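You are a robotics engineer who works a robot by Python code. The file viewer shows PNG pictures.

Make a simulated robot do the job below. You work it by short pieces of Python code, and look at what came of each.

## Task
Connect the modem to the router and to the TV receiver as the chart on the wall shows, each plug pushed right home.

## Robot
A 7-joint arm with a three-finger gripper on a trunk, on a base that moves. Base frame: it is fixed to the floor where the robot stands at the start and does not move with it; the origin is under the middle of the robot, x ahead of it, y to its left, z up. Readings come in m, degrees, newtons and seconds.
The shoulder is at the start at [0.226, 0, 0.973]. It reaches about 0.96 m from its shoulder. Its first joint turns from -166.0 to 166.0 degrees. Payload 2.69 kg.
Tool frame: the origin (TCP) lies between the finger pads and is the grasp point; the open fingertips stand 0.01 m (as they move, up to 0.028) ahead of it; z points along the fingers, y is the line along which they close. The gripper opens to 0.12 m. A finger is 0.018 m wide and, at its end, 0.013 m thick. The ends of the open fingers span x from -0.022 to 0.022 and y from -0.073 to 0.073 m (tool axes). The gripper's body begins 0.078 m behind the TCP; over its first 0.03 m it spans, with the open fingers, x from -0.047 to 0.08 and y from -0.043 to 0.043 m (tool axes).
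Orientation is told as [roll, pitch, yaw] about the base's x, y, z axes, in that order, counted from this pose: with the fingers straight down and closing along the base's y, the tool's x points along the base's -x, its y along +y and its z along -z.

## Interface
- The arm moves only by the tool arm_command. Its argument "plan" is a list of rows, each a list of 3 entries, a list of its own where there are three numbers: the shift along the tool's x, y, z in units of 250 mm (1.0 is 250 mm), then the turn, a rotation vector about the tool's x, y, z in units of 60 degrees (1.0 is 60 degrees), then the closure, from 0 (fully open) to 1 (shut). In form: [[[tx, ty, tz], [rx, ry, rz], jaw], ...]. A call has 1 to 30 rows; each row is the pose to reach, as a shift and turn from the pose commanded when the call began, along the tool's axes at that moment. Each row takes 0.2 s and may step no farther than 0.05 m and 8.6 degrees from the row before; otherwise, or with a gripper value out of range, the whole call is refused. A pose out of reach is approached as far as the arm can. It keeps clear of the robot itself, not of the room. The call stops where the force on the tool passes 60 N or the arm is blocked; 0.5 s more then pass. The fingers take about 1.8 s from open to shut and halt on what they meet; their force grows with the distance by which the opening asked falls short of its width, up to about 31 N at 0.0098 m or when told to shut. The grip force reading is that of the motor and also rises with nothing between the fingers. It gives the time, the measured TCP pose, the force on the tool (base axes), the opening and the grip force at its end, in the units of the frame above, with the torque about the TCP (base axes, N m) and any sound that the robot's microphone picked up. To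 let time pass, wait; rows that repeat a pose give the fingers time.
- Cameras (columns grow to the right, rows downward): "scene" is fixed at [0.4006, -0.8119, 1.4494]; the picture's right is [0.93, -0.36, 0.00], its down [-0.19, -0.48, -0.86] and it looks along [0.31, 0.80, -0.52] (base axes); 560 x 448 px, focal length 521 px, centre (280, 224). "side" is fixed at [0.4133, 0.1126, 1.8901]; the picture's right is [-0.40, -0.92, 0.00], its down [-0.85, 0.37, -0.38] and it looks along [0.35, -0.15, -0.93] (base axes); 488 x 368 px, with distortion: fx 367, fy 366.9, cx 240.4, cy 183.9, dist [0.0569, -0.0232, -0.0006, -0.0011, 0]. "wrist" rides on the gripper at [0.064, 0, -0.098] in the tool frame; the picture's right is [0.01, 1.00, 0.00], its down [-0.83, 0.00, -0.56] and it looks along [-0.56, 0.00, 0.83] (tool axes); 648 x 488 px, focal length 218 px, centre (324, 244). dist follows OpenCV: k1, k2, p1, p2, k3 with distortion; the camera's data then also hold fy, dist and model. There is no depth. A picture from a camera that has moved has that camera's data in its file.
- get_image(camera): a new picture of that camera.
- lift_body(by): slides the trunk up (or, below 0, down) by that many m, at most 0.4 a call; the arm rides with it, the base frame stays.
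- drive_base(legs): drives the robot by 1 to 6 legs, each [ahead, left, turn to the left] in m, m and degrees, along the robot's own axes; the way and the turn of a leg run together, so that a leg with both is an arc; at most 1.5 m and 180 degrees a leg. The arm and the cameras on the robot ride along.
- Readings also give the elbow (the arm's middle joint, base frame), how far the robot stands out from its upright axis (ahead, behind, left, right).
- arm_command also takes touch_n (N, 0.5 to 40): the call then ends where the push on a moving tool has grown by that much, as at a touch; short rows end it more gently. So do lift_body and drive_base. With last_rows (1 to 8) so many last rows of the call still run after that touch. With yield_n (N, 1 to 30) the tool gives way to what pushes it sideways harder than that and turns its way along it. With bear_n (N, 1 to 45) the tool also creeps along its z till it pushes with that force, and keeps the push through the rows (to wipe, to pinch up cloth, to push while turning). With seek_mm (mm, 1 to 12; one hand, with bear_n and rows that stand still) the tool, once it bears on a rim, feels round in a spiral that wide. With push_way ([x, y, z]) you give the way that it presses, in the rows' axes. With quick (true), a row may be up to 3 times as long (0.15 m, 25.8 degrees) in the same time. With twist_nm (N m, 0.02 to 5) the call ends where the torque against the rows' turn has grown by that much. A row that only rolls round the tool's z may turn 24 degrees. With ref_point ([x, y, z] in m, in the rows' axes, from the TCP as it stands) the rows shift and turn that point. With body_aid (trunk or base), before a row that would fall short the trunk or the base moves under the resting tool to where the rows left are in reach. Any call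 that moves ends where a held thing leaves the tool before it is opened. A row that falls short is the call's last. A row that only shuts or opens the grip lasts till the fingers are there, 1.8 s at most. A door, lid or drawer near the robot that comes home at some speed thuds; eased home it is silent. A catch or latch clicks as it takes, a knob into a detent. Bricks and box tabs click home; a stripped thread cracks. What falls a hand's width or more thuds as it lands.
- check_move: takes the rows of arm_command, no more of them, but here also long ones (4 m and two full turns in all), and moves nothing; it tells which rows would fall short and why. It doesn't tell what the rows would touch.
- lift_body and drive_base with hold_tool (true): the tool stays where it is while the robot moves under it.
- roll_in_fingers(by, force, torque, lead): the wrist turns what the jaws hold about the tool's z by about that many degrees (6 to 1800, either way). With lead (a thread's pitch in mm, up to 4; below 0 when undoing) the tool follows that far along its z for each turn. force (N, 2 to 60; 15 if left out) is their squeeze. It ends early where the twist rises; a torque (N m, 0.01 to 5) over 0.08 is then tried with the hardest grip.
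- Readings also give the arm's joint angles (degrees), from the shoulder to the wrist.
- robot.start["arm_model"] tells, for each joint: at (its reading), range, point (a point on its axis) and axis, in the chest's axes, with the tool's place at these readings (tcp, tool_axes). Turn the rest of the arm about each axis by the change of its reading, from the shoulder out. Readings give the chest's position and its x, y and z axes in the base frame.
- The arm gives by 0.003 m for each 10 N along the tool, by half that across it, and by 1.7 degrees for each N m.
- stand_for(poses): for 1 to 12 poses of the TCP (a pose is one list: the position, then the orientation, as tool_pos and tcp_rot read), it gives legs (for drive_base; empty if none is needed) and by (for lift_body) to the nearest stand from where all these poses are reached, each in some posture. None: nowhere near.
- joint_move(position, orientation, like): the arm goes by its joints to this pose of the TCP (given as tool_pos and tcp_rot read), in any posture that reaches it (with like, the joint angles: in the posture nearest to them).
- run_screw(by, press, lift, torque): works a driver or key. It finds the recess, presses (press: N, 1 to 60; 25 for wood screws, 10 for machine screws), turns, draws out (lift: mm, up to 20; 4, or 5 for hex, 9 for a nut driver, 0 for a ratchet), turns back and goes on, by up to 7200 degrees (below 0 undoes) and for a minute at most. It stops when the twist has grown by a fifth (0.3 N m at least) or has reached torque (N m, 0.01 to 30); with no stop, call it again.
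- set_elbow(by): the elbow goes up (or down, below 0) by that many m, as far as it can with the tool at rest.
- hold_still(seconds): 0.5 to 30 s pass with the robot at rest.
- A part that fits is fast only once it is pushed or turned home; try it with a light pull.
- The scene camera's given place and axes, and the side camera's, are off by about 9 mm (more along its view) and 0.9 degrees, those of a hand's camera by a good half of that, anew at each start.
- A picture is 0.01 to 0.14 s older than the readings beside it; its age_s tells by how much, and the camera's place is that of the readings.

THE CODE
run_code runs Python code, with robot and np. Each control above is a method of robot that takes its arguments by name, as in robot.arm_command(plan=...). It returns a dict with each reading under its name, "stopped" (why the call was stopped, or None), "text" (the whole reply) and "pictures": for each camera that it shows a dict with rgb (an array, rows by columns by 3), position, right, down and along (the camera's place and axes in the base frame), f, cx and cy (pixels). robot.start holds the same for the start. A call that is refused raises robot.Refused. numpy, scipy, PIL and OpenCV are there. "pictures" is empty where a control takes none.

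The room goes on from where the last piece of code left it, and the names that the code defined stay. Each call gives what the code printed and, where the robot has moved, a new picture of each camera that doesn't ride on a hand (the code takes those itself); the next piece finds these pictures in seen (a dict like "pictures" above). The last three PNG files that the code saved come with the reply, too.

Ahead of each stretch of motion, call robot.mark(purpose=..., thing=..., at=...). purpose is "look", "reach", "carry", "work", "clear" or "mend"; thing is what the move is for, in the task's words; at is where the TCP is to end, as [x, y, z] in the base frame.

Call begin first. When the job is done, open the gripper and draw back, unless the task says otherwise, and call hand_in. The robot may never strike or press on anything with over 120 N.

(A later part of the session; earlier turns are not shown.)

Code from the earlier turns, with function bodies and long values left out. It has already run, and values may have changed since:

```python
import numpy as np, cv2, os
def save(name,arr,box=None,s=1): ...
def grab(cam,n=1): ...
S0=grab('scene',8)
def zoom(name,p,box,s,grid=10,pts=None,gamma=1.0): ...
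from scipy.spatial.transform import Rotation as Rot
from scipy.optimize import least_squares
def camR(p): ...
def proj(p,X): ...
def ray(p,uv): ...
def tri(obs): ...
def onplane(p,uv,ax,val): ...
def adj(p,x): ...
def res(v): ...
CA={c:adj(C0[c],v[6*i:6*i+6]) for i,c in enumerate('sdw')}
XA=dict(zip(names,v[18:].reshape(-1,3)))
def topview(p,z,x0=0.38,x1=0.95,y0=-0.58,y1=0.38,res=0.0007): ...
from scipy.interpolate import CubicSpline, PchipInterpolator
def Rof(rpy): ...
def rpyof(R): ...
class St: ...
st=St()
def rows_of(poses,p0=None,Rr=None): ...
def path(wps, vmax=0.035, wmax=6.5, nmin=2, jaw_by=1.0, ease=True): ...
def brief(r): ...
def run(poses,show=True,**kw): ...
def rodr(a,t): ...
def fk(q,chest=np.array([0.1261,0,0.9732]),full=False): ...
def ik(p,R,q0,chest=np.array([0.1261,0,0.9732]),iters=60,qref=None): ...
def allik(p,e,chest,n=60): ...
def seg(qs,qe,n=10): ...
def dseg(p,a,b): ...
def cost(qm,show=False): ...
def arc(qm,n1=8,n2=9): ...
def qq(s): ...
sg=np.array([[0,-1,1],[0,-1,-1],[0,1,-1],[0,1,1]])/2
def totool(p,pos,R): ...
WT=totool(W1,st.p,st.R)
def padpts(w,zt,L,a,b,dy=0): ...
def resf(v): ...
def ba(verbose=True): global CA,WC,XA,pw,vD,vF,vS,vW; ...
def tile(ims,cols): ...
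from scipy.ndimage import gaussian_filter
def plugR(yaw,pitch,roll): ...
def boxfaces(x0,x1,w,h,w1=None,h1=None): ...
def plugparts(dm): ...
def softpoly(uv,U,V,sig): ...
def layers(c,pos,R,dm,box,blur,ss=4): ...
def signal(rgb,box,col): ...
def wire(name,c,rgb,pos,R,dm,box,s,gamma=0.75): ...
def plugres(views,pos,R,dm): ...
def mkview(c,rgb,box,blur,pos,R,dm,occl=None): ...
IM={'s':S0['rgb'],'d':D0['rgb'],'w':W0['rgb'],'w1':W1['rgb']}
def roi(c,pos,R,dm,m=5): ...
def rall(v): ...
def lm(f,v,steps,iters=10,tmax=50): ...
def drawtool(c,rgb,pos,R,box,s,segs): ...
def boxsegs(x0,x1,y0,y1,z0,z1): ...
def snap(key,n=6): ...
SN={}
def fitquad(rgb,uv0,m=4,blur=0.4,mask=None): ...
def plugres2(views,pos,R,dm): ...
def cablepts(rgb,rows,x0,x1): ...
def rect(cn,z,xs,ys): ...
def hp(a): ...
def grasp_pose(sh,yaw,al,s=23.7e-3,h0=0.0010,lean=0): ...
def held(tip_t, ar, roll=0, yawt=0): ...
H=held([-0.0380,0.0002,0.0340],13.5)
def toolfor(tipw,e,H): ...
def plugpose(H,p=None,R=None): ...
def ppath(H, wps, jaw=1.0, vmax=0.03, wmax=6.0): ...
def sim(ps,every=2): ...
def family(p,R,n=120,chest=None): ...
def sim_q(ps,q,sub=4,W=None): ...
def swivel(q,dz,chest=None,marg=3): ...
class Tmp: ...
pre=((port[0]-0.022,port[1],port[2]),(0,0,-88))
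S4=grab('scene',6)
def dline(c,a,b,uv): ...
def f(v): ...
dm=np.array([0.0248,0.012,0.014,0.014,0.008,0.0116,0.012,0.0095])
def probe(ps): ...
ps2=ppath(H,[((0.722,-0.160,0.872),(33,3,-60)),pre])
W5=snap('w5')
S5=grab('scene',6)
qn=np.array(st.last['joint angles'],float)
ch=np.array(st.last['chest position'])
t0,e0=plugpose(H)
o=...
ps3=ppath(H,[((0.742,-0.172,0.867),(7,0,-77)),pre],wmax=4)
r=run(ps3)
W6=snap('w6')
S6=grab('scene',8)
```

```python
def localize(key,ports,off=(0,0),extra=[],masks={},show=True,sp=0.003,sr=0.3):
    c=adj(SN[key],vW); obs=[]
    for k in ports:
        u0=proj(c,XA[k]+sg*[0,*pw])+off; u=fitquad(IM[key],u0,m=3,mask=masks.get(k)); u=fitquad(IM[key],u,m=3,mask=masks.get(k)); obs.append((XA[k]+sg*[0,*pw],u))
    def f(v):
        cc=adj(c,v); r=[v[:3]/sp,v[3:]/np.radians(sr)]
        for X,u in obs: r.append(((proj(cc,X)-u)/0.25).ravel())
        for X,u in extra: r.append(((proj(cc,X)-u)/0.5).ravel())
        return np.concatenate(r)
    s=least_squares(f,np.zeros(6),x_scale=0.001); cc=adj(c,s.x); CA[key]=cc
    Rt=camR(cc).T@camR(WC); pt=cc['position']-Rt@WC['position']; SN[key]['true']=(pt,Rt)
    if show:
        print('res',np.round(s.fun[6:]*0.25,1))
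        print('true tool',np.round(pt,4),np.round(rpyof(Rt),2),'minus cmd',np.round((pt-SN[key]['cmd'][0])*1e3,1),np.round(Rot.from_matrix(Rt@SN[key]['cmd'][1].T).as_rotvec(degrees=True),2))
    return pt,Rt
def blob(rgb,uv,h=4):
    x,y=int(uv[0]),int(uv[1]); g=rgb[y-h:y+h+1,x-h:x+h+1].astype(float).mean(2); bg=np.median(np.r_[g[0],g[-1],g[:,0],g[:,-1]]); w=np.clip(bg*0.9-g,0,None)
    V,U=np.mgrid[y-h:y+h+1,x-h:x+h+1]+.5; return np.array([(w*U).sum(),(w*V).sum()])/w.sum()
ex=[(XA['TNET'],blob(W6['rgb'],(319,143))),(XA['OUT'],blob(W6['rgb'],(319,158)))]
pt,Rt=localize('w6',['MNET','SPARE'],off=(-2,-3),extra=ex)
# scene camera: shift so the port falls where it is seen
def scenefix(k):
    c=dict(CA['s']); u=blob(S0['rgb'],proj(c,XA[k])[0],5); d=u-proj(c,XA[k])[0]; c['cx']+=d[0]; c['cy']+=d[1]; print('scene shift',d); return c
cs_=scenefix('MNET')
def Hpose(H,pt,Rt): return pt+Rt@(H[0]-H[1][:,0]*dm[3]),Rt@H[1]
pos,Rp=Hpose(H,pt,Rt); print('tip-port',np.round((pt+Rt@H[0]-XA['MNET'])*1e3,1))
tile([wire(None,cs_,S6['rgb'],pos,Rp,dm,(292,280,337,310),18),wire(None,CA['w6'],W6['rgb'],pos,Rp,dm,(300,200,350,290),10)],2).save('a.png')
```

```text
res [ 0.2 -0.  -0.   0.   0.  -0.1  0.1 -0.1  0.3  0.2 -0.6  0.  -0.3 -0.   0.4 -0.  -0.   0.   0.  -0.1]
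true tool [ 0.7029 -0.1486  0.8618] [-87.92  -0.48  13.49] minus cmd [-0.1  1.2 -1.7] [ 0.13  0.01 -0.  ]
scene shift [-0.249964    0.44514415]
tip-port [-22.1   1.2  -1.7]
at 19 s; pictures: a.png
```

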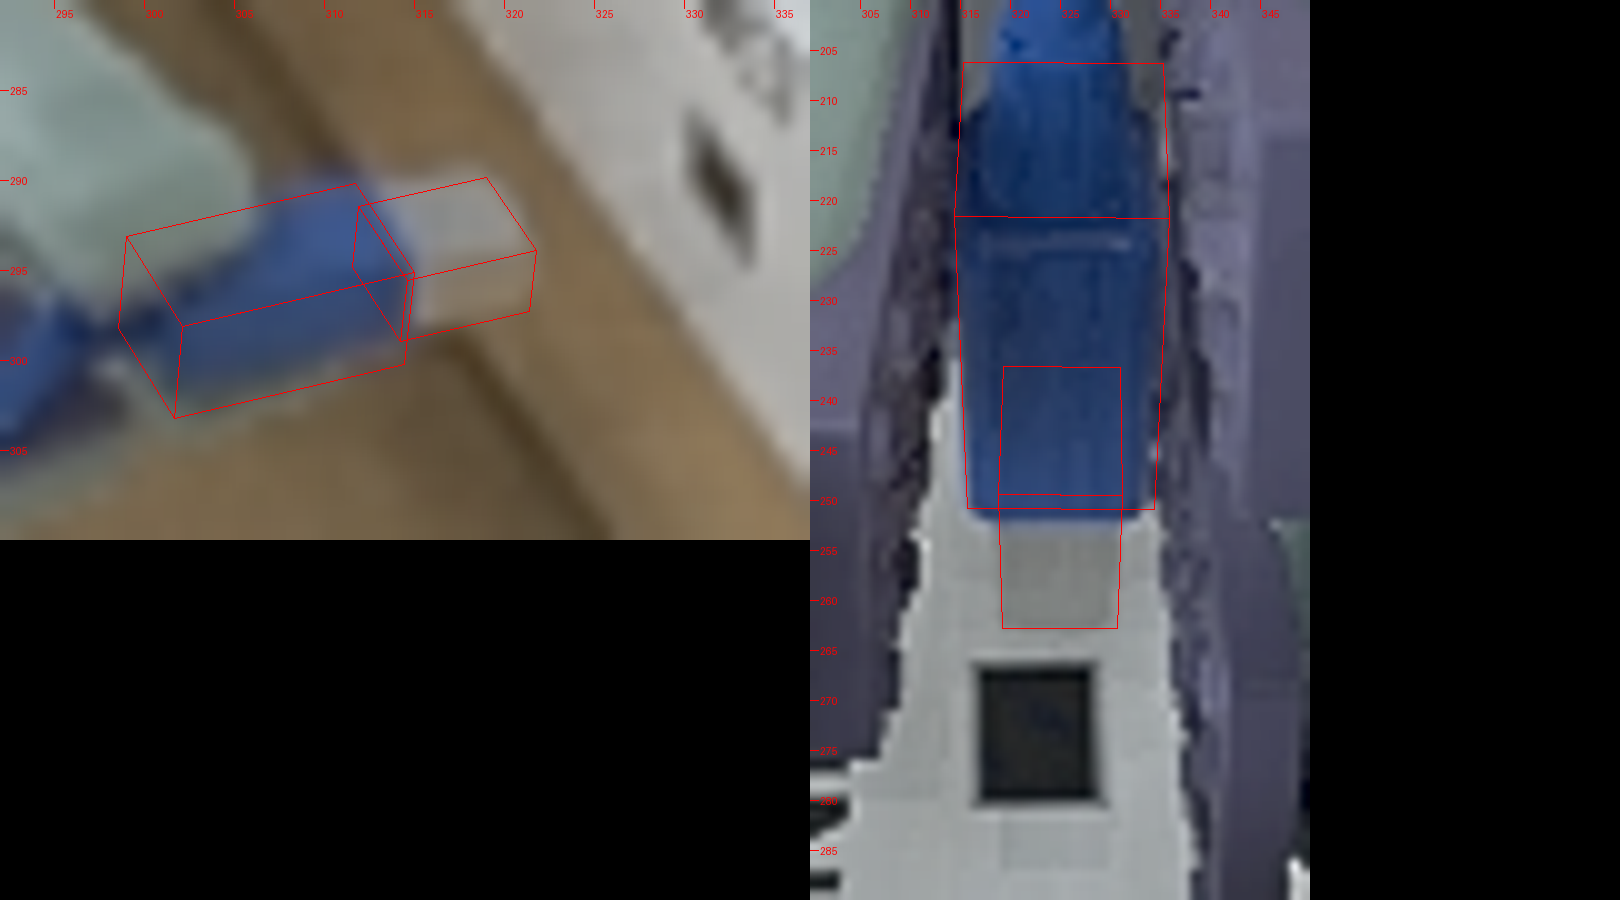

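```python
def scenefix(k,blur=0.6):
    c=dict(CA['s']); u0=proj(c,XA[k]+sg*[0,*pw]); box=tuple(int(x) for x in(*(u0.min(0)-2),*(u0.max(0)+3))); ss=4
    g=S0['rgb'][box[1]:box[3],box[0]:box[2]].astype(float).mean(2); Hh,W=g.shape
    U,V=np.meshgrid(box[0]+(np.arange(W*ss)+.5)/ss,box[1]+(np.arange(Hh*ss)+.5)/ss)
    wt=gaussian_filter(softpoly(u0,U,V,1/ss),1.0*ss).reshape(Hh,ss,W,ss).mean((1,3))>0.03
    def f(v):
        M=gaussian_filter(softpoly(u0+v[:2],U,V,1/ss),abs(v[2])*ss).reshape(Hh,ss,W,ss).mean((1,3))[wt]
        A=np.stack([M,1-M],1); return A@np.linalg.lstsq(A,g[wt],rcond=None)[0]-g[wt]
    v,_=lm(f,np.array([0,0,blur]),[.03,.03,.03]); c['cx']+=v[0]; c['cy']+=v[1]; print('scene shift',k,np.round(v,2)); return c
cs_=scenefix('MNET'); scenefix('SPARE'); scenefix('IPTV'); scenefix('TNET')
def fingermask(c,pt,Rt,w,box,grow=1.2,which=(0,1,2)):
    m=np.zeros(((box[3]-box[1])*4,(box[2]-box[0])*4),np.uint8)
    for i,(x0,x1,y0,y1) in enumerate(((-.009,.009,-w/2-.013,-w/2),(.004,.022,w/2,w/2+.013),(-.022,-.004,w/2,w/2+.013))):
        if i not in which: continue
        P_=np.array([(x,y,z) for x in(x0,x1) for y in(y0,y1) for z in(-0.03,0.0283)])@Rt.T+pt
        cv2.fillConvexPoly(m,cv2.convexHull(((proj(c,P_)-box[:2])*4).astype(np.int32)),1)
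    m=cv2.dilate(m,cv2.getStructuringElement(cv2.MORPH_ELLIPSE,(int(grow*8)+1,)*2))
    return m.reshape(box[3]-box[1],4,box[2]-box[0],4).mean((1,3))>0.3
def compres(c,rgb,bg,box,wt,pos,R,blur):
    L=layers(c,pos,R,dm,box,blur); T=np.clip(sum(L),0,1); r=[]
    for k in range(3):
        b=rgb[box[1]:box[3],box[0]:box[2],k].astype(float); B=bg[box[1]:box[3],box[0]:box[2],k].astype(float)
        A=np.stack([l[wt] for l in L]+[((1-T)*B/100)[wt]],1); x=np.linalg.solve(A.T@A+0.002*np.eye(A.shape[1]),A.T@b[wt]); r.append((A@x-b[wt])/5)
    return np.concatenate(r)
box=(303,283,326,303)
wt=~fingermask(cs_,pt,Rt,0.0122,box,which=(0,))&(sum(layers(cs_,pos+[0,0.002,0],Rp,dm,box,1.2))>0.02)
U,V=np.meshgrid(np.arange(box[0],box[2])+.5,np.arange(box[1],box[3])+.5); wt&=~((U<312)&(V>298))
f=lambda v: compres(cs_,S6['rgb'],S0['rgb'],box,wt,pos+[v[0]/1e3,v[1]/1e3,0],Rp,0.55)
v,cst=lm(f,np.array([0,1.5]),[.1,.1]); print(v,cst)
p2=pos+[v[0]/1e3,v[1]/1e3,0]
tile([wire(None,cs_,S6['rgb'],p2,Rp,dm,(292,280,337,310),18),wire(None,CA['w6'],W6['rgb'],p2,Rp,dm,(300,200,350,290),10)],2).save('a.png')
```

```text
scene shift MNET [0.14 0.15 0.29]
scene shift SPARE [0.17 0.15 0.3 ]
scene shift IPTV [0.21 0.23 0.29]
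scene shift TNET [-0.05 -0.02  0.44]
[-0.17938617  1.20746688] 711.2522629849777
at 19 s; pictures: a.png
```

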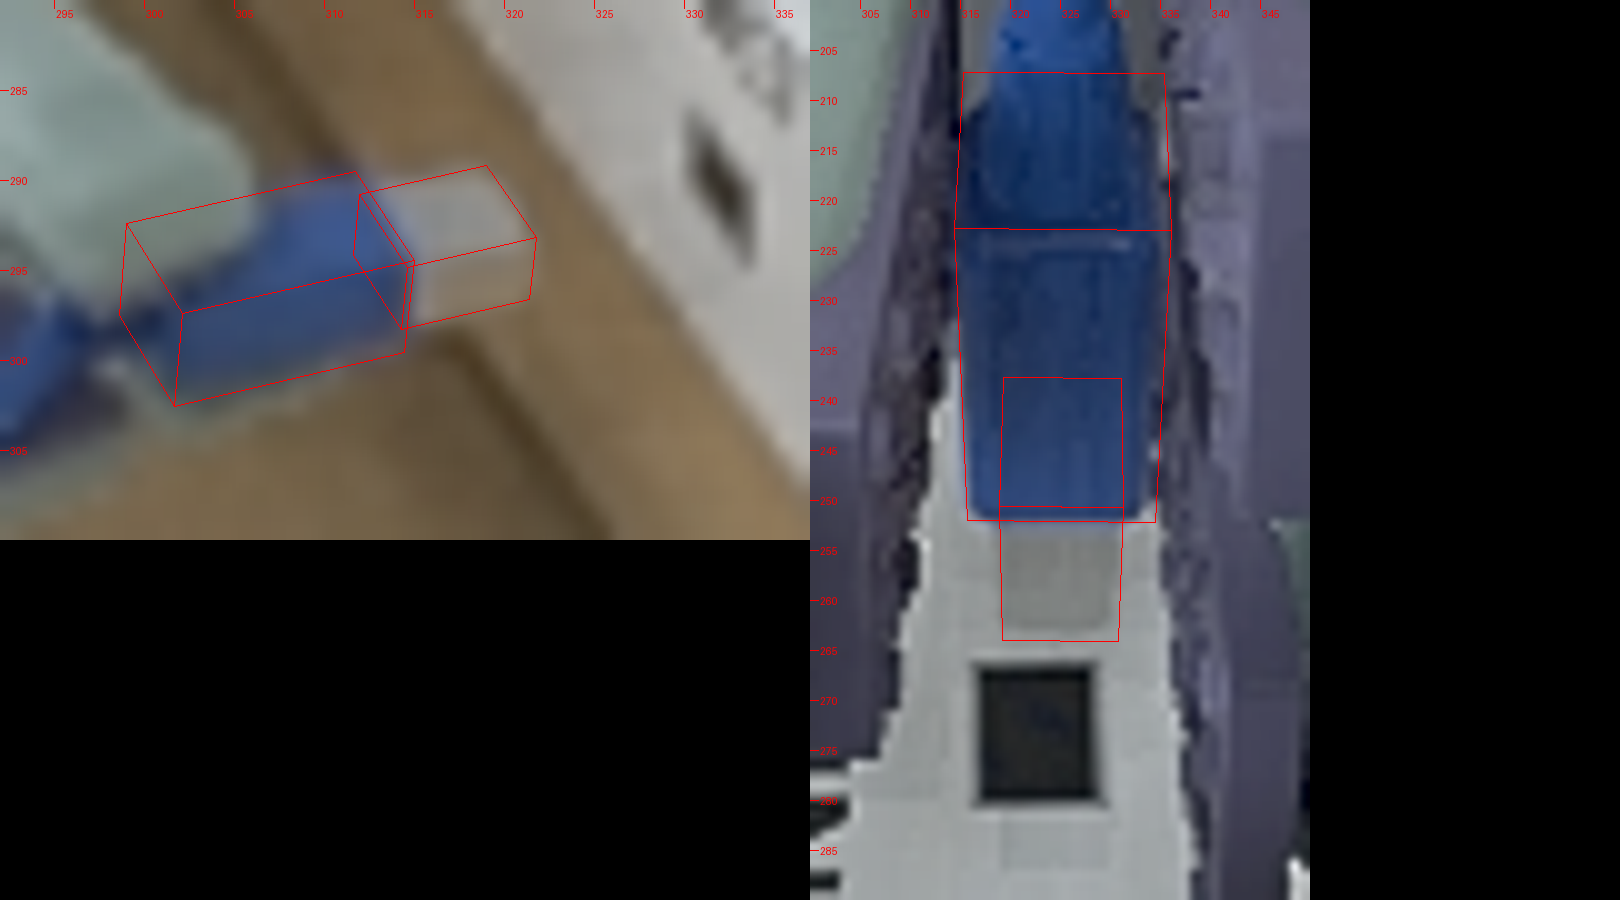

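```python
def shiftH(H,d,Rt): return (H[0]+Rt.T@np.array(d),H[1])
H=shiftH(H,[-0.0002,0.0012,0.00025],Rt)
def aim(key,port,gap,e,dyz=(0,0)):
    # command that puts the tip 'gap' before the port, allowing for the offset seen in picture 'key'
    pt,Rt=SN[key]['true']; pc,Rc=SN[key]['cmd']
    p,R=toolfor(XA[port]+[-gap,*dyz],e,H)
    return p-(pt-pc),(Rc@Rt.T)@R
def line(p,R,n,jaw=1.0):
    rv=Rot.from_matrix(st.R.T@R).as_rotvec()
    return [(st.p+(p-st.p)*s,st.R@Rot.from_rotvec(rv*s).as_matrix(),jaw) for s in np.arange(1,n+1)/n]
p,R=aim('w6','MNET',0.003,(0,0,-89))
r=run(line(p,R,4),show=False); brief(r)
W7=snap('w7'); S7=grab('scene',8)
pt,Rt=localize('w7',['SPARE'],off=(-2,-3),extra=[(XA[k],blob(W7['rgb'],proj(CA['w7'],XA[k])[0]+[-1,-1])) for k in('TNET','OUT')])
pos,Rp=Hpose(H,pt,Rt); print('tip-port',np.round((pt+Rt@H[0]-XA['MNET'])*1e3,1))
tile([wire(None,cs_,S7['rgb'],pos,Rp,dm,(302,275,347,305),18),zoom(None,W7,(300,225,350,290),14,grid=5,pts=proj(CA['w7'],XA['MNET']+sg*[0,*pw]))],2).save('a.png')
```

```text
stopped None; clock 20.4; tool_pos [0.7213, -0.1504, 0.8643]; tcp_rot [-89.2, -0.1, 13.5]; ft_force [0.1, -1.4, -0.4]; moment [0.02, -0.02, -0.01]; grip_width 0.0122; grip_force 31.3; joint angles [-58.3, 106.5, 118.9, 112.5, 129.9, -41.3, 53.0]; elbow [0.4363, 0.2825, 1.0584]; 
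tool by camera [ 0.7214 -0.153   0.8638] [-89.33  -0.13  13.68]
res [-0.3  0.  -0.6  0.1  0.3 -0.1  0.5 -0.   0.4 -0.2 -0.2  0.1]
true tool [ 0.7228 -0.1512  0.8625] [-89.15  -0.16  13.32] minus cmd [ 0.4  1.  -2. ] [-0.01  0.06 -0.18]
tip-port [-2.5 -0.3 -0.3]
at 20 s; pictures: scene, side, a.png
```

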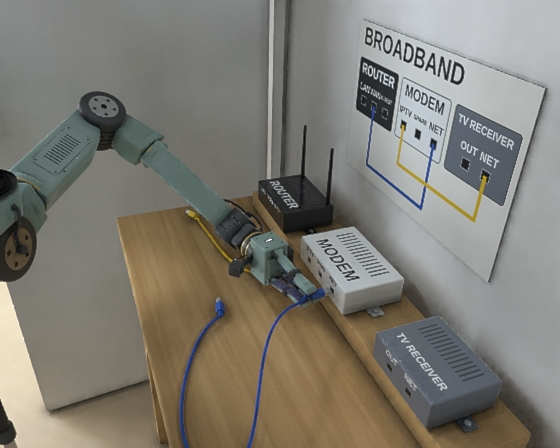

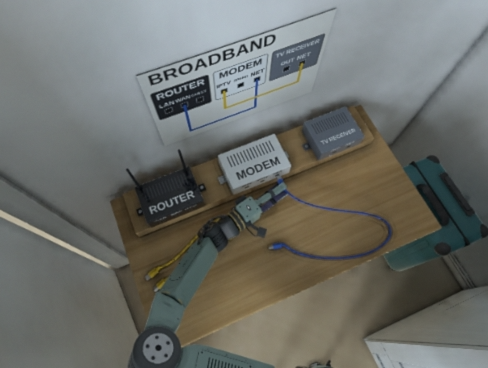

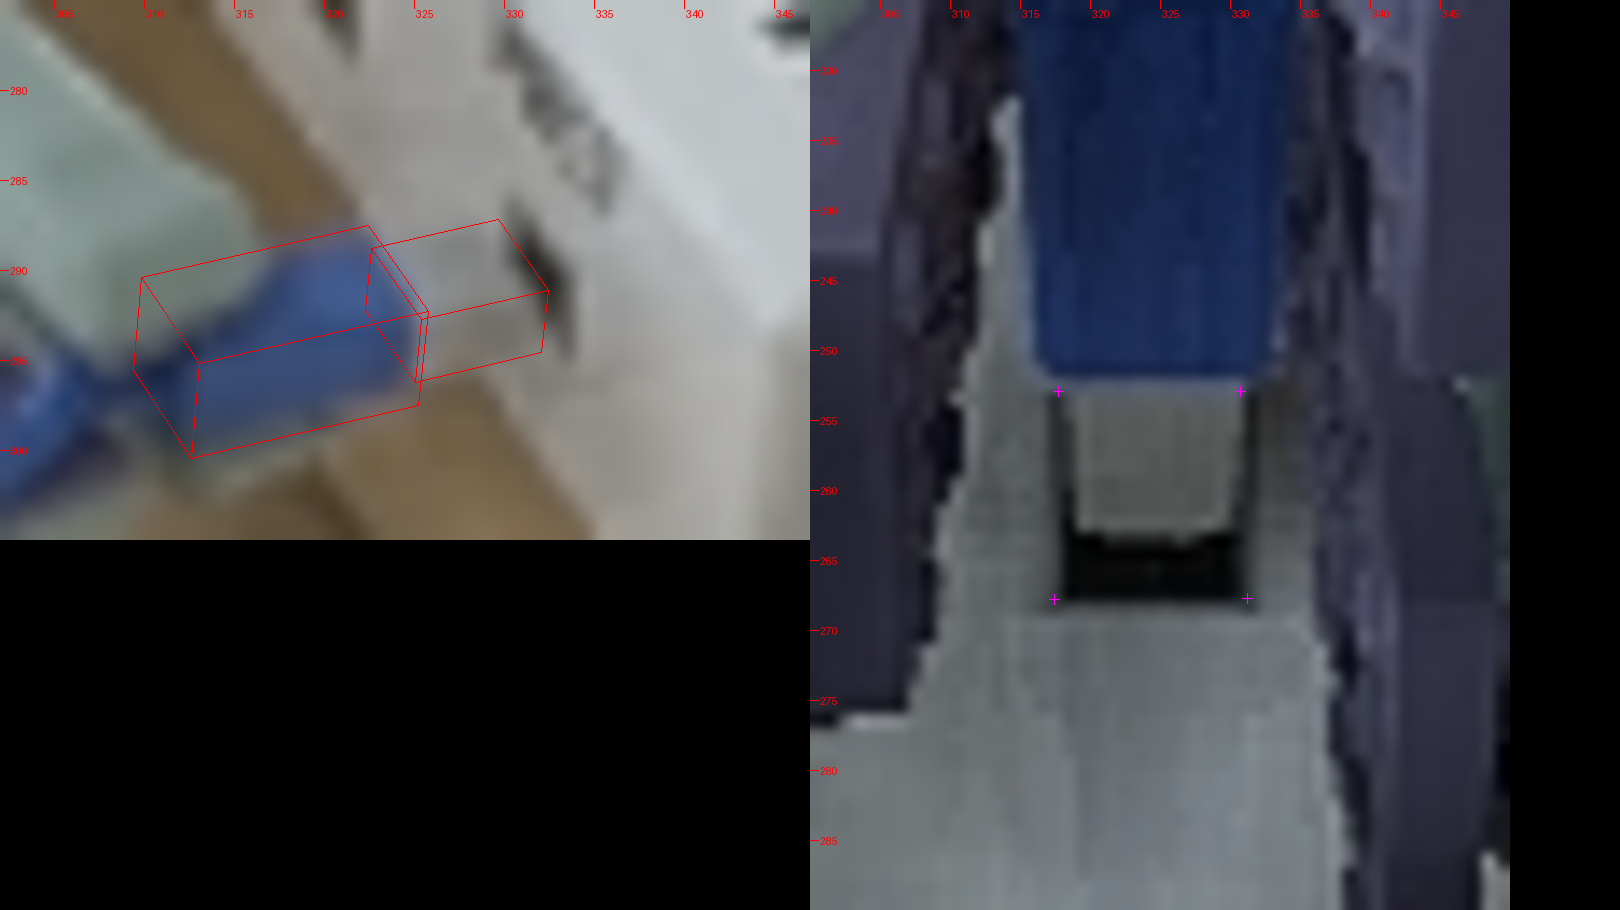

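```python
def campose():
    p=robot.get_image(camera='wrist')['pictures']['wrist']; Rt=camR(p).T@camR(WT); return np.array(p['position'])-Rt@WT['position'],Rt
robot.mark(purpose='work',thing='push blue plug into modem NET',at=(st.p+[0.0165,0,0]).tolist())
p_before=st.p.copy(); c_before=campose()[0]
r=run(line(st.p+[0.0185,0.0002,0.0002],st.R,14),touch_n=10)
print('moved',np.round((campose()[0]-c_before)*1e3,1))
W8=snap('w8'); S8=grab('scene',8)
tile([zoom(None,S8,(302,275,347,305),18,grid=5),zoom(None,W8,(300,215,350,280),14,grid=5,gamma=0.7)],2).save('a.png')
```

```text
clock: 23.4
tool_pos: [0.7335, -0.1524, 0.8639]
tcp_rot: [-89.2, -0.1, 13.6]
ft_force: [1.5, -0.1, -0.4]
moment: [0.0, 0.03, 0.01]
grip_width: 0.0122
grip_force: 30.8
joint angles: [-57.0, 106.4, 119.2, 110.3, 130.2, -42.0, 51.8]
elbow: [0.4412, 0.2772, 1.056]
joints allow a turn about the tool's z of: [140.0, -230.0]
trunk travel left (down, up): [-0.549, 0.064]
robot x, y, heading: [-0.0039, 0.0006, 0.1]
stands out: [0.761, 0.306, 0.356, 0.306]
chest position: [0.1256, -0.0001, 0.9725]
chest axes: [[1.0, 0.0, -0.0001], [0.0, 1.0, 0.0001], [0.0001, -0.0001, 1.0]]
stopped in row 13: the force on the tool changed by as much as was asked; the commanded pose now lies on the row's line, as far along as the tool got
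cmd [ 0.7409 -0.152   0.8647] [-89.16  -0.22  13.5 ]
moved [11.2  1.   0.2]
tool by camera [ 0.7326 -0.1521  0.864 ] [-89.24  -0.15  13.79]
at 23 s; pictures: scene, side, a.png
```

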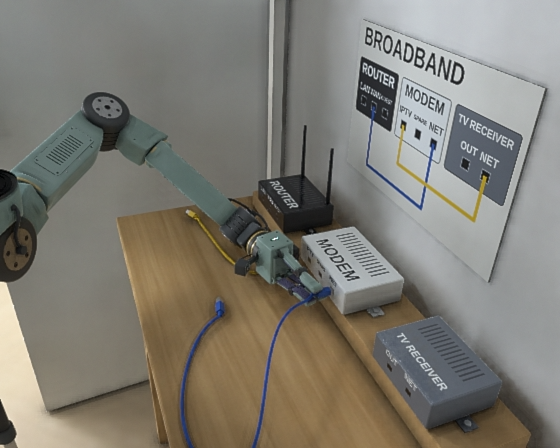

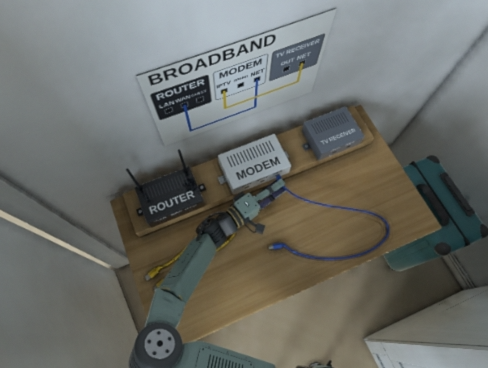

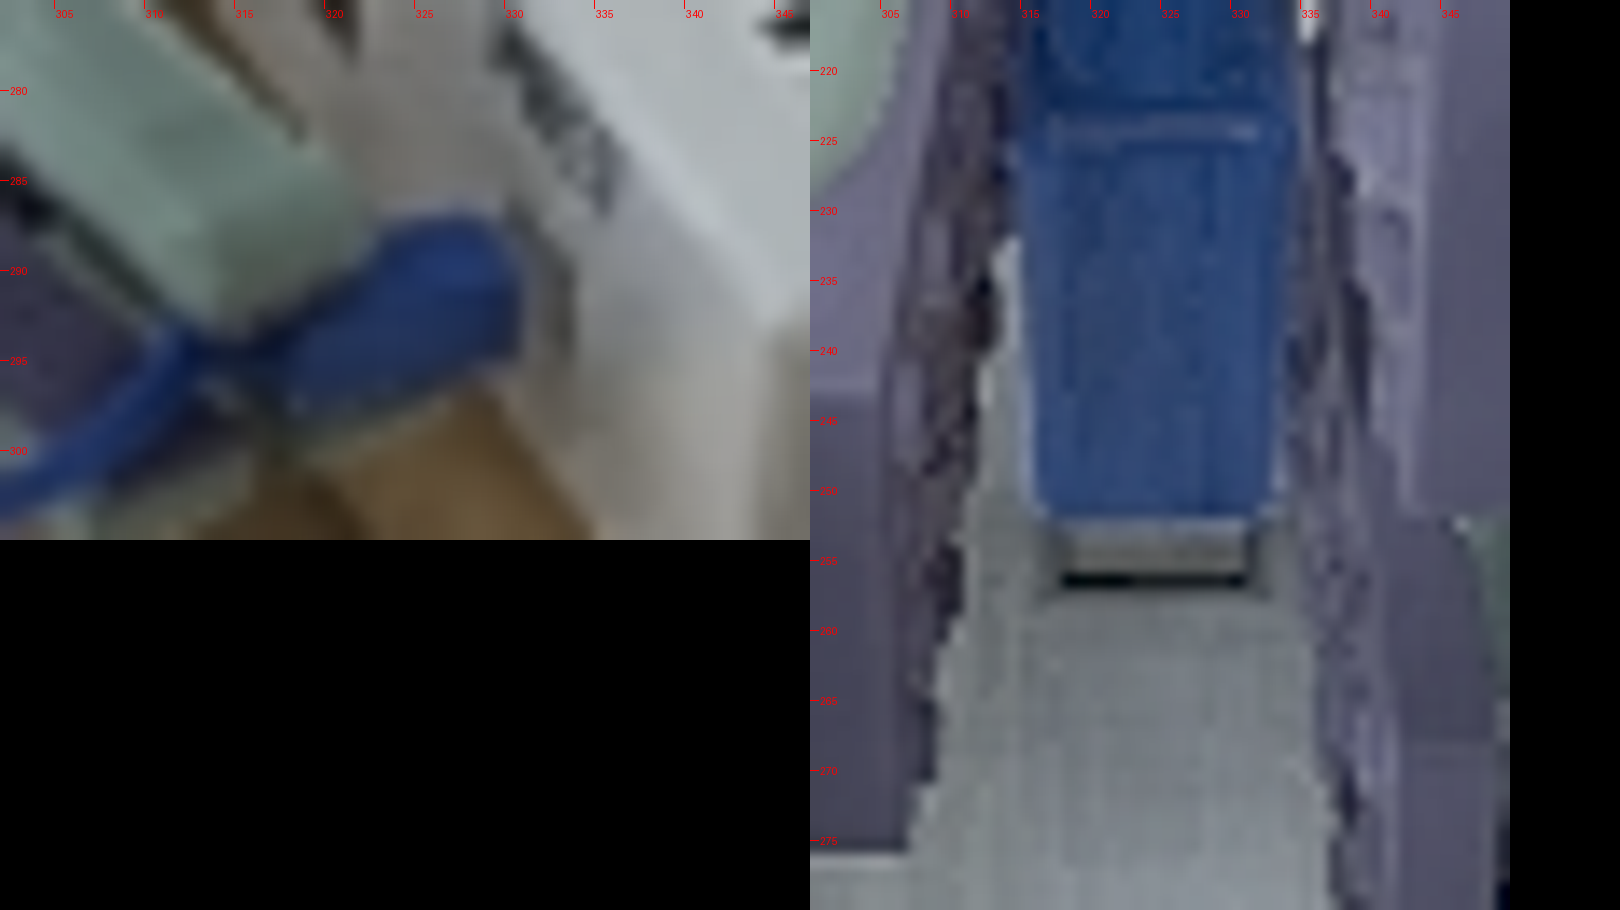

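```python
st.p=p_before+[0.0112,0.0001,0.0001]
r=run(line(st.p+[0.0105,0,0],st.R,9),touch_n=26)
print('moved',np.round((campose()[0]-c_before)*1e3,1))
W9=snap('w9'); S9=grab('scene',8)
tile([zoom(None,S9,(302,275,347,305),18,grid=5),zoom(None,W9,(300,215,350,280),14,grid=5,gamma=0.7)],2).save('a.png')
```

```text
clock: 25.4
tool_pos: [0.738, -0.1508, 0.8646]
tcp_rot: [-89.1, 0.1, 13.1]
ft_force: [-12.1, 3.7, -1.7]
moment: [0.06, 0.1, -0.13]
grip_width: 0.0122
grip_force: 30.7
joint angles: [-56.1, 106.6, 119.7, 108.7, 130.8, -43.2, 50.6]
elbow: [0.4481, 0.2714, 1.0588]
joints allow a turn about the tool's z of: [140.0, -230.0]
trunk travel left (down, up): [-0.549, 0.064]
robot x, y, heading: [-0.0041, 0.0006, 0.1]
stands out: [0.765, 0.306, 0.353, 0.306]
chest position: [0.1249, 0.0001, 0.9725]
chest axes: [[1.0, 0.0, 0.0007], [0.0, 1.0, -0.0002], [-0.0007, 0.0002, 1.0]]
heard: snap
cmd [ 0.7441 -0.1521  0.8646] [-89.16  -0.22  13.5 ]
moved [15.4  2.   0.2]
tool by camera [ 0.7368 -0.151   0.864 ] [-89.19  -0.09  13.16]
at 25 s; pictures: scene, side, a.png
```

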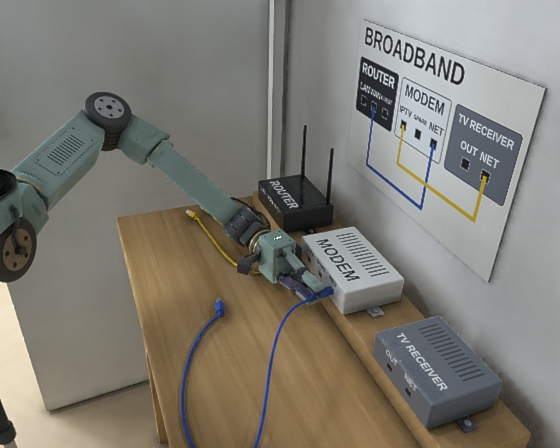

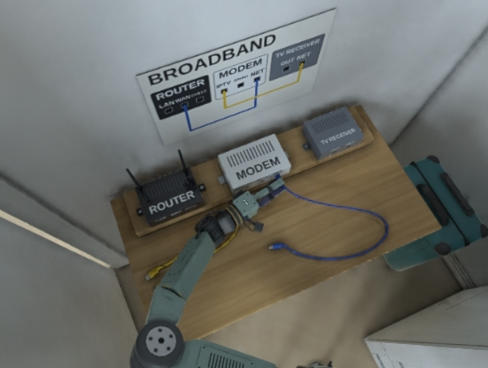

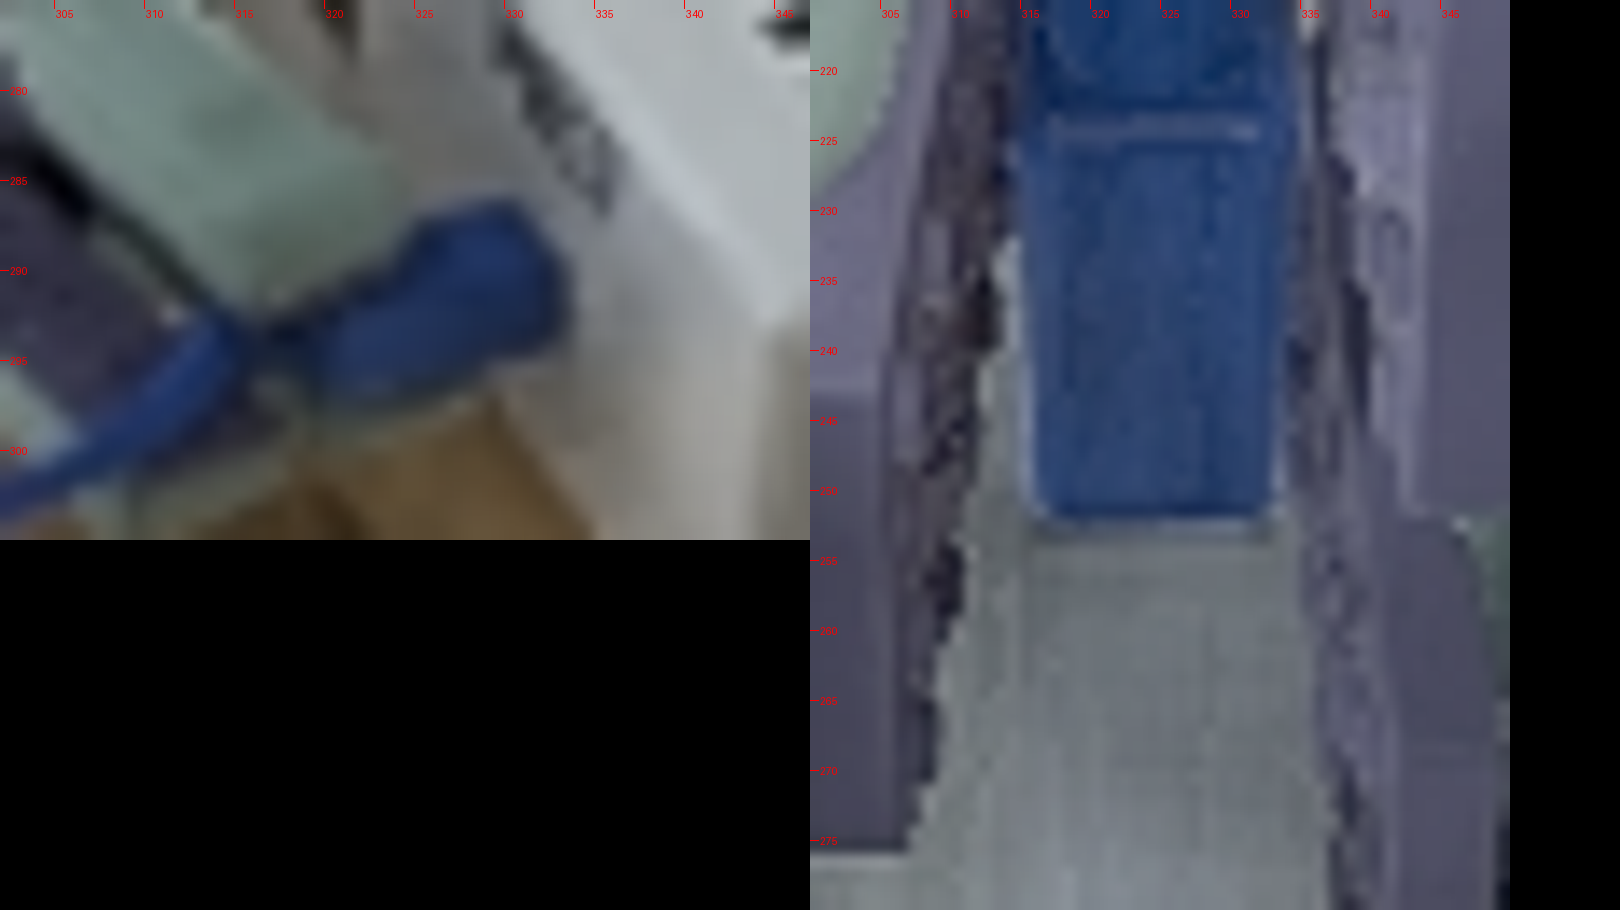

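```python
robot.mark(purpose='work',thing='light pull on blue plug in modem NET',at=(st.p+[-0.0085,0,0]).tolist())
ps=line(st.p+[-0.0088,0,0],st.R,3); r=run(ps+[ps[-1]]*2,show=False); brief(r); print(r.get('mean force'),r.get('heard'))
print('moved',np.round((campose()[0]-c_before)*1e3,1))
W10=snap('w10'); S10=grab('scene',8)
tile([zoom(None,S10,(302,275,347,305),18,grid=5),zoom(None,W10,(300,215,350,280),14,grid=5,gamma=0.7)],2).save('a.png')
zoom('b.png',S10,(180,190,340,400),6)
```

```text
stopped None; clock 26.5; tool_pos [0.7375, -0.1518, 0.8643]; tcp_rot [-89.1, -0.1, 13.9]; ft_force [6.1, -2.0, -1.0]; moment [0.01, 0.02, 0.09]; grip_width 0.0122; grip_force 31.4; joint angles [-56.7, 106.3, 119.1, 109.7, 130.1, -41.9, 51.7]; elbow [0.4463, 0.2791, 1.0571]; 
[4.99, -0.85, -0.3] None
moved [16.1 -0.8  0.5]
tool by camera [ 0.7375 -0.1538  0.8643] [-89.25  -0.18  14.01]
at 27 s; pictures: scene, side, a.png, b.png
```

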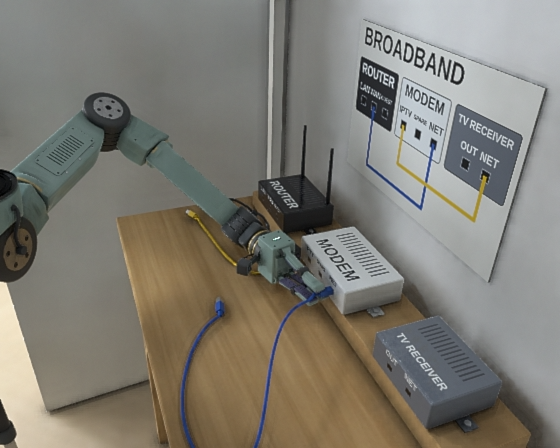

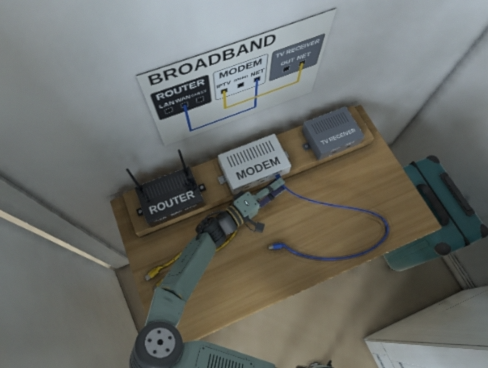

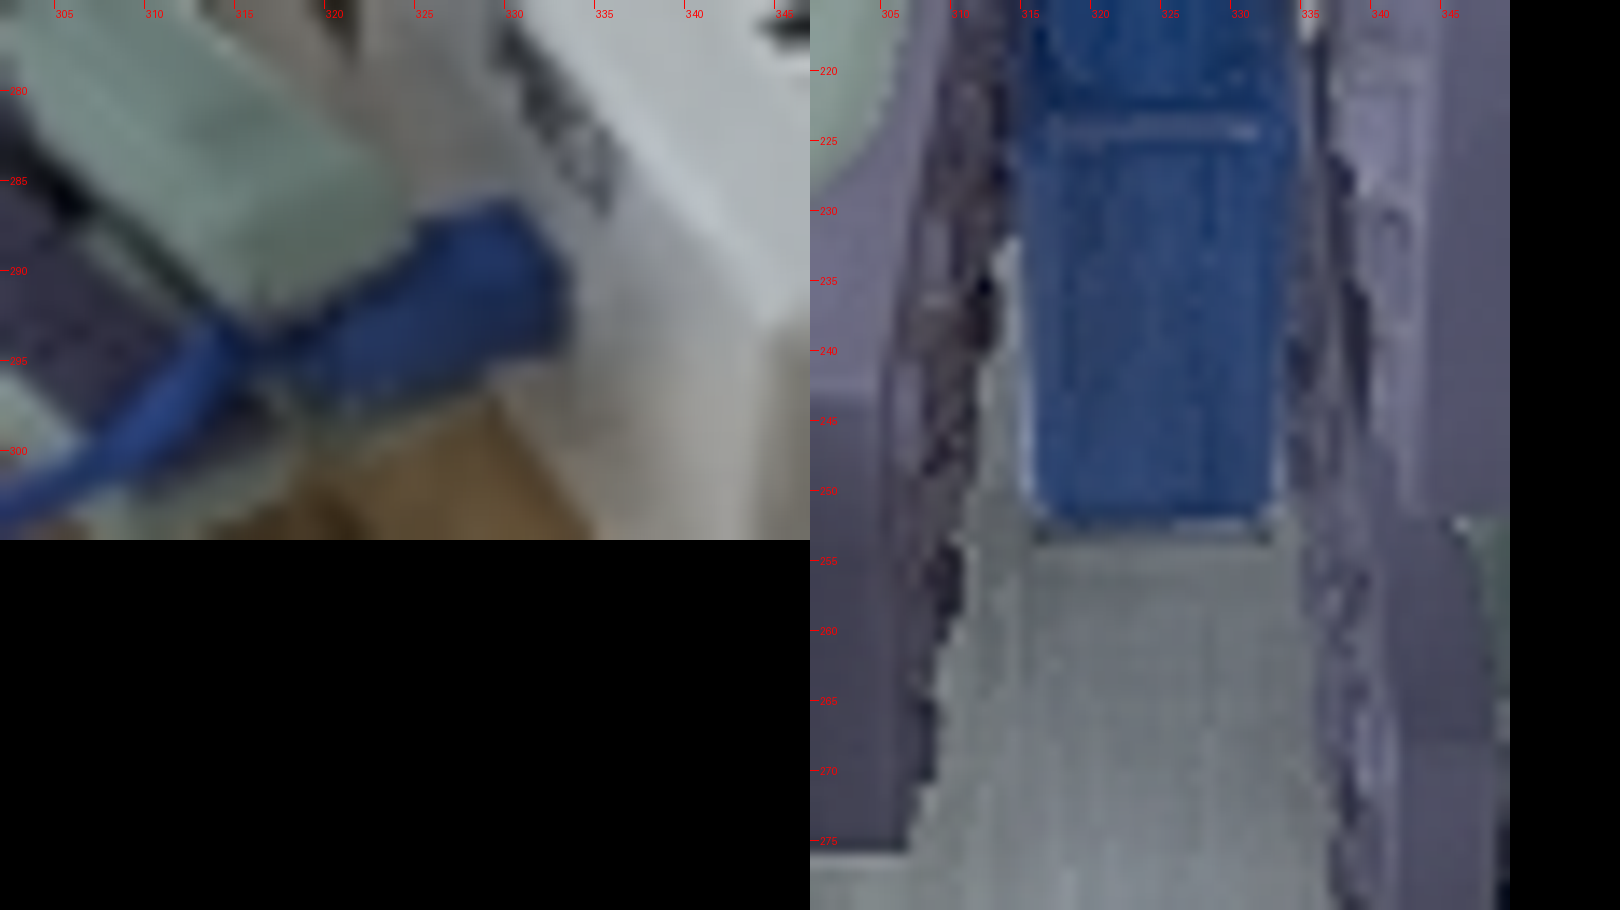

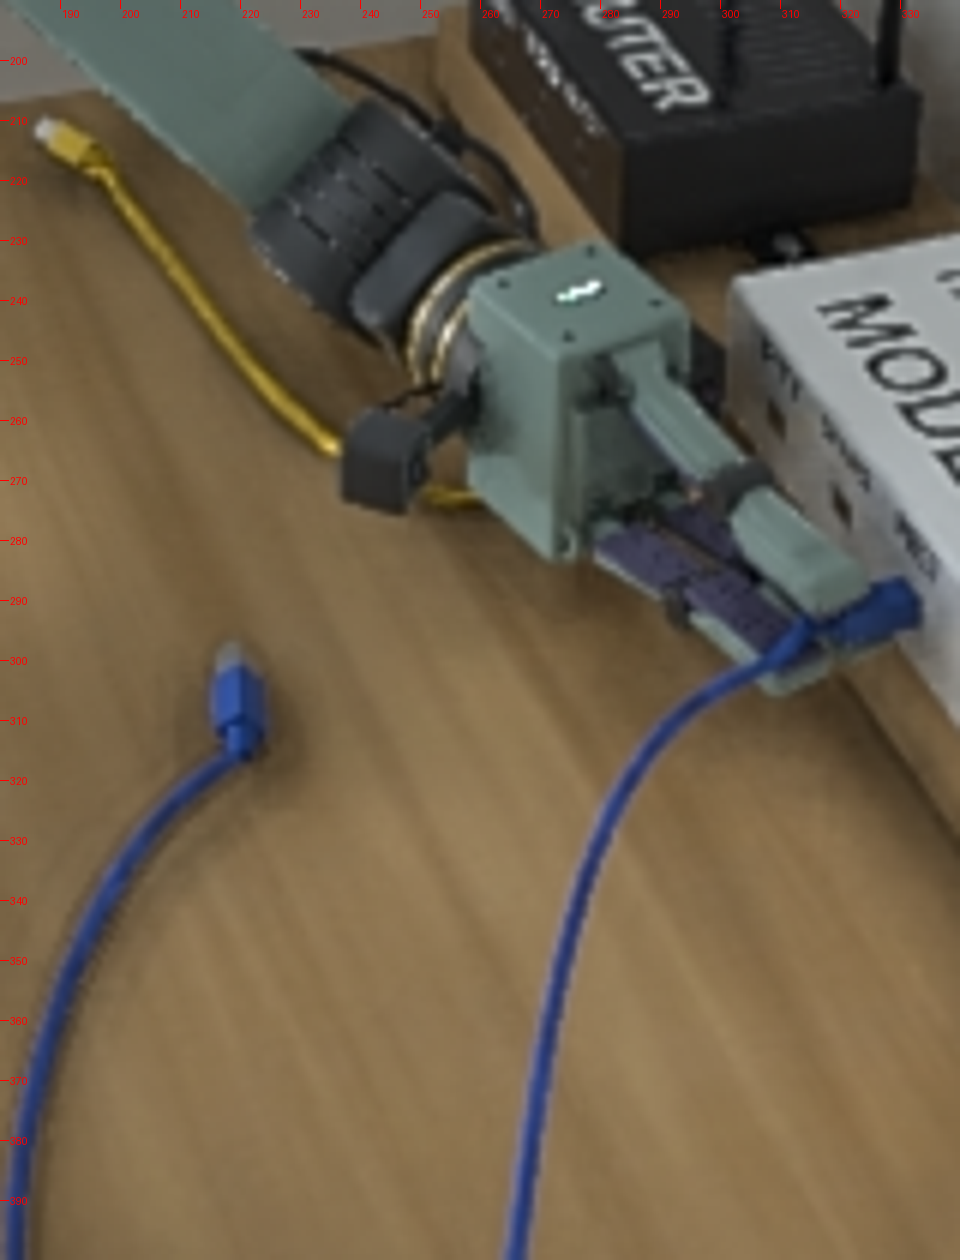

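```python
posA=np.array([0.5869,-0.079,0.8065]); ims=[]
for nm,S in(('S0',S0),('S4',S4),('S6',S6),('S10',S10)):
    out=[]
    for r0 in(-60,-30,0,30):
        e0=[77,1,r0]; V=[mkview(CA['s'],S['rgb'],roi(CA['s'],posA,plugR(*e0),dm),0.45,posA,plugR(*e0),dm)]
        f=lambda v: plugres(V,np.r_[v[:2]/1e3,0.8065],plugR(v[2],1,v[3]),dm)
        v,cst=lm(f,np.r_[posA[:2]*1e3,77,r0],[.1,.1,.5,.5]); out.append((round(cst),np.round(v,1).tolist()))
    print(nm,sorted(out)); ims.append(zoom(None,S,(208,292,232,322),16,grid=5,gamma=0.7))
tile(ims,4).save('a.png')
```

```text
S0 [(499, [587.5, -80.4, 75.1, -21.5]), (866, [585.6, -80.7, 79.2, -90.2]), (896, [585.5, -79.9, 81.1, 4.6]), (900, [585.4, -79.8, 81.8, 6.1])]
S4 [(276, [586.8, -80.0, 75.7, -25.2]), (277, [586.8, -80.0, 75.7, -25.7]), (347, [586.7, -79.6, 77.5, 63.4]), (535, [584.8, -79.9, 81.7, 9.7])]
S6 [(464, [586.1, -79.7, 76.1, -30.5]), (465, [586.1, -79.6, 76.2, -30.1]), (588, [586.0, -79.0, 78.1, 54.1]), (978, [583.9, -79.5, 83.5, 10.0])]
S10 [(492, [586.1, -79.4, 74.1, -29.1]), (493, [586.1, -79.4, 74.0, -29.2]), (616, [585.8, -78.9, 76.1, 53.3]), (958, [583.7, -79.3, 81.7, 11.3])]
at 27 s; pictures: a.png
```

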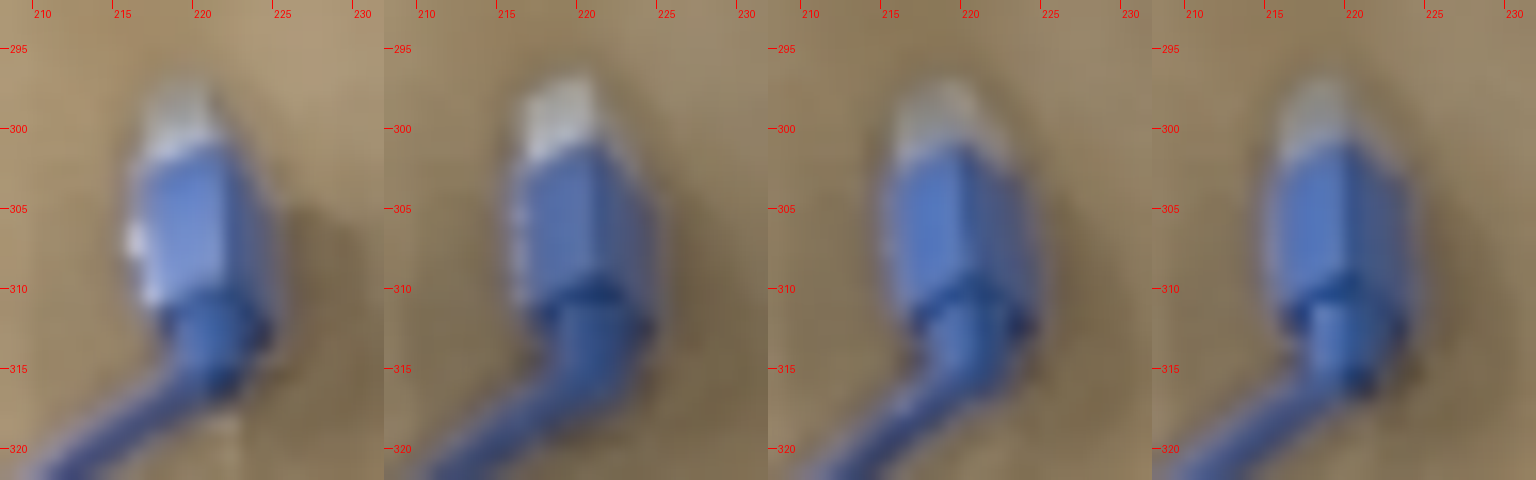

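```python
def rpath(wps,vmax=0.035,wmax=6.5,nmin=2):
    # waypoints (pos, R, jaw); turns blended as rotation vectors from the start
    Ps=[st.p]+[np.array(w[0],float) for w in wps]; Rs=[st.R]+[w[1] for w in wps]; Js=[st.jaw]+[w[2] for w in wps]
    Es=[Rot.from_matrix(R@st.R.T).as_rotvec(degrees=True) for R in Rs]
    d=[max(np.linalg.norm(Ps[i+1]-Ps[i])/vmax,np.linalg.norm(Es[i+1]-Es[i])/wmax,0.7) for i in range(len(wps))]
    t=np.r_[0,np.cumsum(d)]; f=PchipInterpolator(t,np.c_[np.array(Ps),np.array(Es),np.array(Js)]); n=max(nmin,int(np.ceil(t[-1]))+(2 if t[-1]>2 else 0))
    while True:
        w=np.ones(n)
        if n>=4: w[0]=w[-1]=0.35; w[1]=w[-2]=0.75
        ps=[(x[:3],Rot.from_rotvec(x[3:6],degrees=True).as_matrix()@st.R,float(np.clip(x[6],0,1))) for x in f(np.cumsum(w)/w.sum()*t[-1])]
        al_=[(st.p,st.R,0)]+ps
        if all(np.linalg.norm(al_[i+1][0]-al_[i][0])<0.047 and Rot.from_matrix(al_[i][1].T@al_[i+1][1]).magnitude()<np.radians(8.3) for i in range(n)): return ps
        n+=1
qn=np.array(st.last['joint angles'],float); ch=np.array(st.last['chest position'])
pN=st.p+[0.0022,0,0]; RN=st.R.copy()
pA,eA=grasp_pose((0.586,-0.079),76,4,lean=10); pA_up=pA+[0,0,0.045]; print(pA,eA)
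for mid in [(-75,-2,32),(-70,-2,36),(-65,-2,38),(-60,-2,40),(-70,-2,30)]:
    with Tmp(pN,RN):
        j=st.jaw; st.jaw=0.77
        ps=rpath([(pN-RN[:,2]*0.032+[-0.004,0,0],RN,0.77),(np.array([0.675,-0.105,0.895]),Rof(mid),0.77),(pA_up,Rof(eA),0.77)])
        st.jaw=j
    o=sim_q(ps,qn,3); Q=np.array([x[0] for x in o]); el=[fk(q,ch,True)[2][3][2] for q in Q]
    print(mid,len(ps),all(x[1] for x in o),np.round(Q[-1]),round(min(el),2),np.round(Q[:,4]))
```

```text
[ 0.5845644  -0.10507124  0.83150978] (10, -4, 76)
(-75, -2, 32) 22 False [-45. 123.  88. 117.  53.  86.  36.] 1.05 [131. 132. 130. 124. 116. 111. 109. 112. 113. 111. 108. 102.  96.  89.  82.  77.  72.  67.  63.  58.  55.  53.]
(-70, -2, 36) 22 True [-45. 123.  88. 117.  53.  86.  36.] 1.06 [131. 132. 130. 126. 118. 111. 110. 112. 112. 110. 106. 100.  93.  86.  81.  76.  71.  67.  62.  58.  55.  53.]
(-65, -2, 38) 22 True [-45. 123.  88. 117.  53.  86.  36.] 1.06 [131. 132. 131. 127. 121. 114. 109. 109. 109. 106. 101.  95.  89.  84.  79.  75.  71.  66.  62.  58.  55.  53.]
(-60, -2, 40) 22 True [-45. 123.  88. 117.  53.  86.  36.] 1.06 [131. 132. 131. 128. 123. 116. 110. 108. 106. 102.  96.  91.  86.  82.  78.  74.  70.  66.  62.  58.  54.  53.]
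(-70, -2, 30) 22 False [-45. 123.  88. 117.  53.  86.  36.] 1.06 [131. 132. 131. 126. 121. 116. 115. 164.  95.  95.  92.  88.  84.  80.  77.  73.  69.  65.  61.  57.  54.  53.]
at 27 s; pictures: none, as the robot has not moved
```

```python
robot.mark(purpose='clear',thing='blue plug in modem NET',at=(pN-RN[:,2]*0.032).tolist())
r=run([(pN,RN,1.0),(pN,RN,0.77),(pN,RN,0.77)]+[(pN-RN[:,2]*d+[-d/8,0,0],RN,0.77) for d in(0.004,0.016,0.032)],show=False); brief(r)
ps=rpath([(np.array([0.675,-0.105,0.895]),Rof((-62,-2,39)),0.77),(pA_up,Rof(eA),0.77)])
c=robot.check_move(plan=rows_of(ps)); print(c['text'])
if 'every' in c['text']:
    robot.mark(purpose='reach',thing='blue cable, second plug',at=pA.tolist())
    r=run(ps)
    W11=snap('w11'); S11=grab('scene',8)
    save('a.png',W11['rgb'],s=2)
    zoom('b.png',W11,(285,140,385,250),10,gamma=0.7,grid=5)
```

```text
stopped None; clock 28.5; tool_pos [0.7244, -0.12, 0.8663]; tcp_rot [-89.1, -0.1, 13.5]; ft_force [-0.1, 0.7, 0.0]; moment [0.01, -0.01, 0.03]; grip_width 0.0272; grip_force 0.1; joint angles [-60.1, 108.1, 120.6, 110.3, 132.3, -45.9, 50.2]; elbow [0.4301, 0.2881, 1.0667]; 
every row is in reach
clock: 30.1
tool_pos: [0.6811, -0.106, 0.8937]
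tcp_rot: [-66.1, -1.7, 36.2]
ft_force: [0.3, 0.1, 0.6]
moment: [0.01, 0.0, -0.01]
grip_width: 0.0272
grip_force: 0.0
joint angles: [-78.6, 116.7, 97.8, 136.3, 114.8, -0.4, 53.0]
elbow: [0.3241, 0.3091, 1.1272]
out of reach, approached as far as the arm can: row 7 (row 7: the arm would meet the robot's body; short by 0.008 m and 6.0 degrees)
joints allow a turn about the tool's z of: [0.0, -60.0]
trunk travel left (down, up): [-0.549, 0.064]
robot x, y, heading: [-0.004, 0.0006, 0.1]
stands out: [0.712, 0.306, 0.389, 0.306]
chest position: [0.1261, -0.0002, 0.9705]
chest axes: [[1.0, 0.0, -0.0002], [0.0, 1.0, 0.0], [0.0002, 0.0, 1.0]]
cmd [ 0.5846 -0.1051  0.8765] [10. -4. 76.]
tool by camera [ 0.6813 -0.1064  0.8929] [-66.35  -1.64  36.27]
at 30 s; pictures: scene, side, a.png, b.png
```

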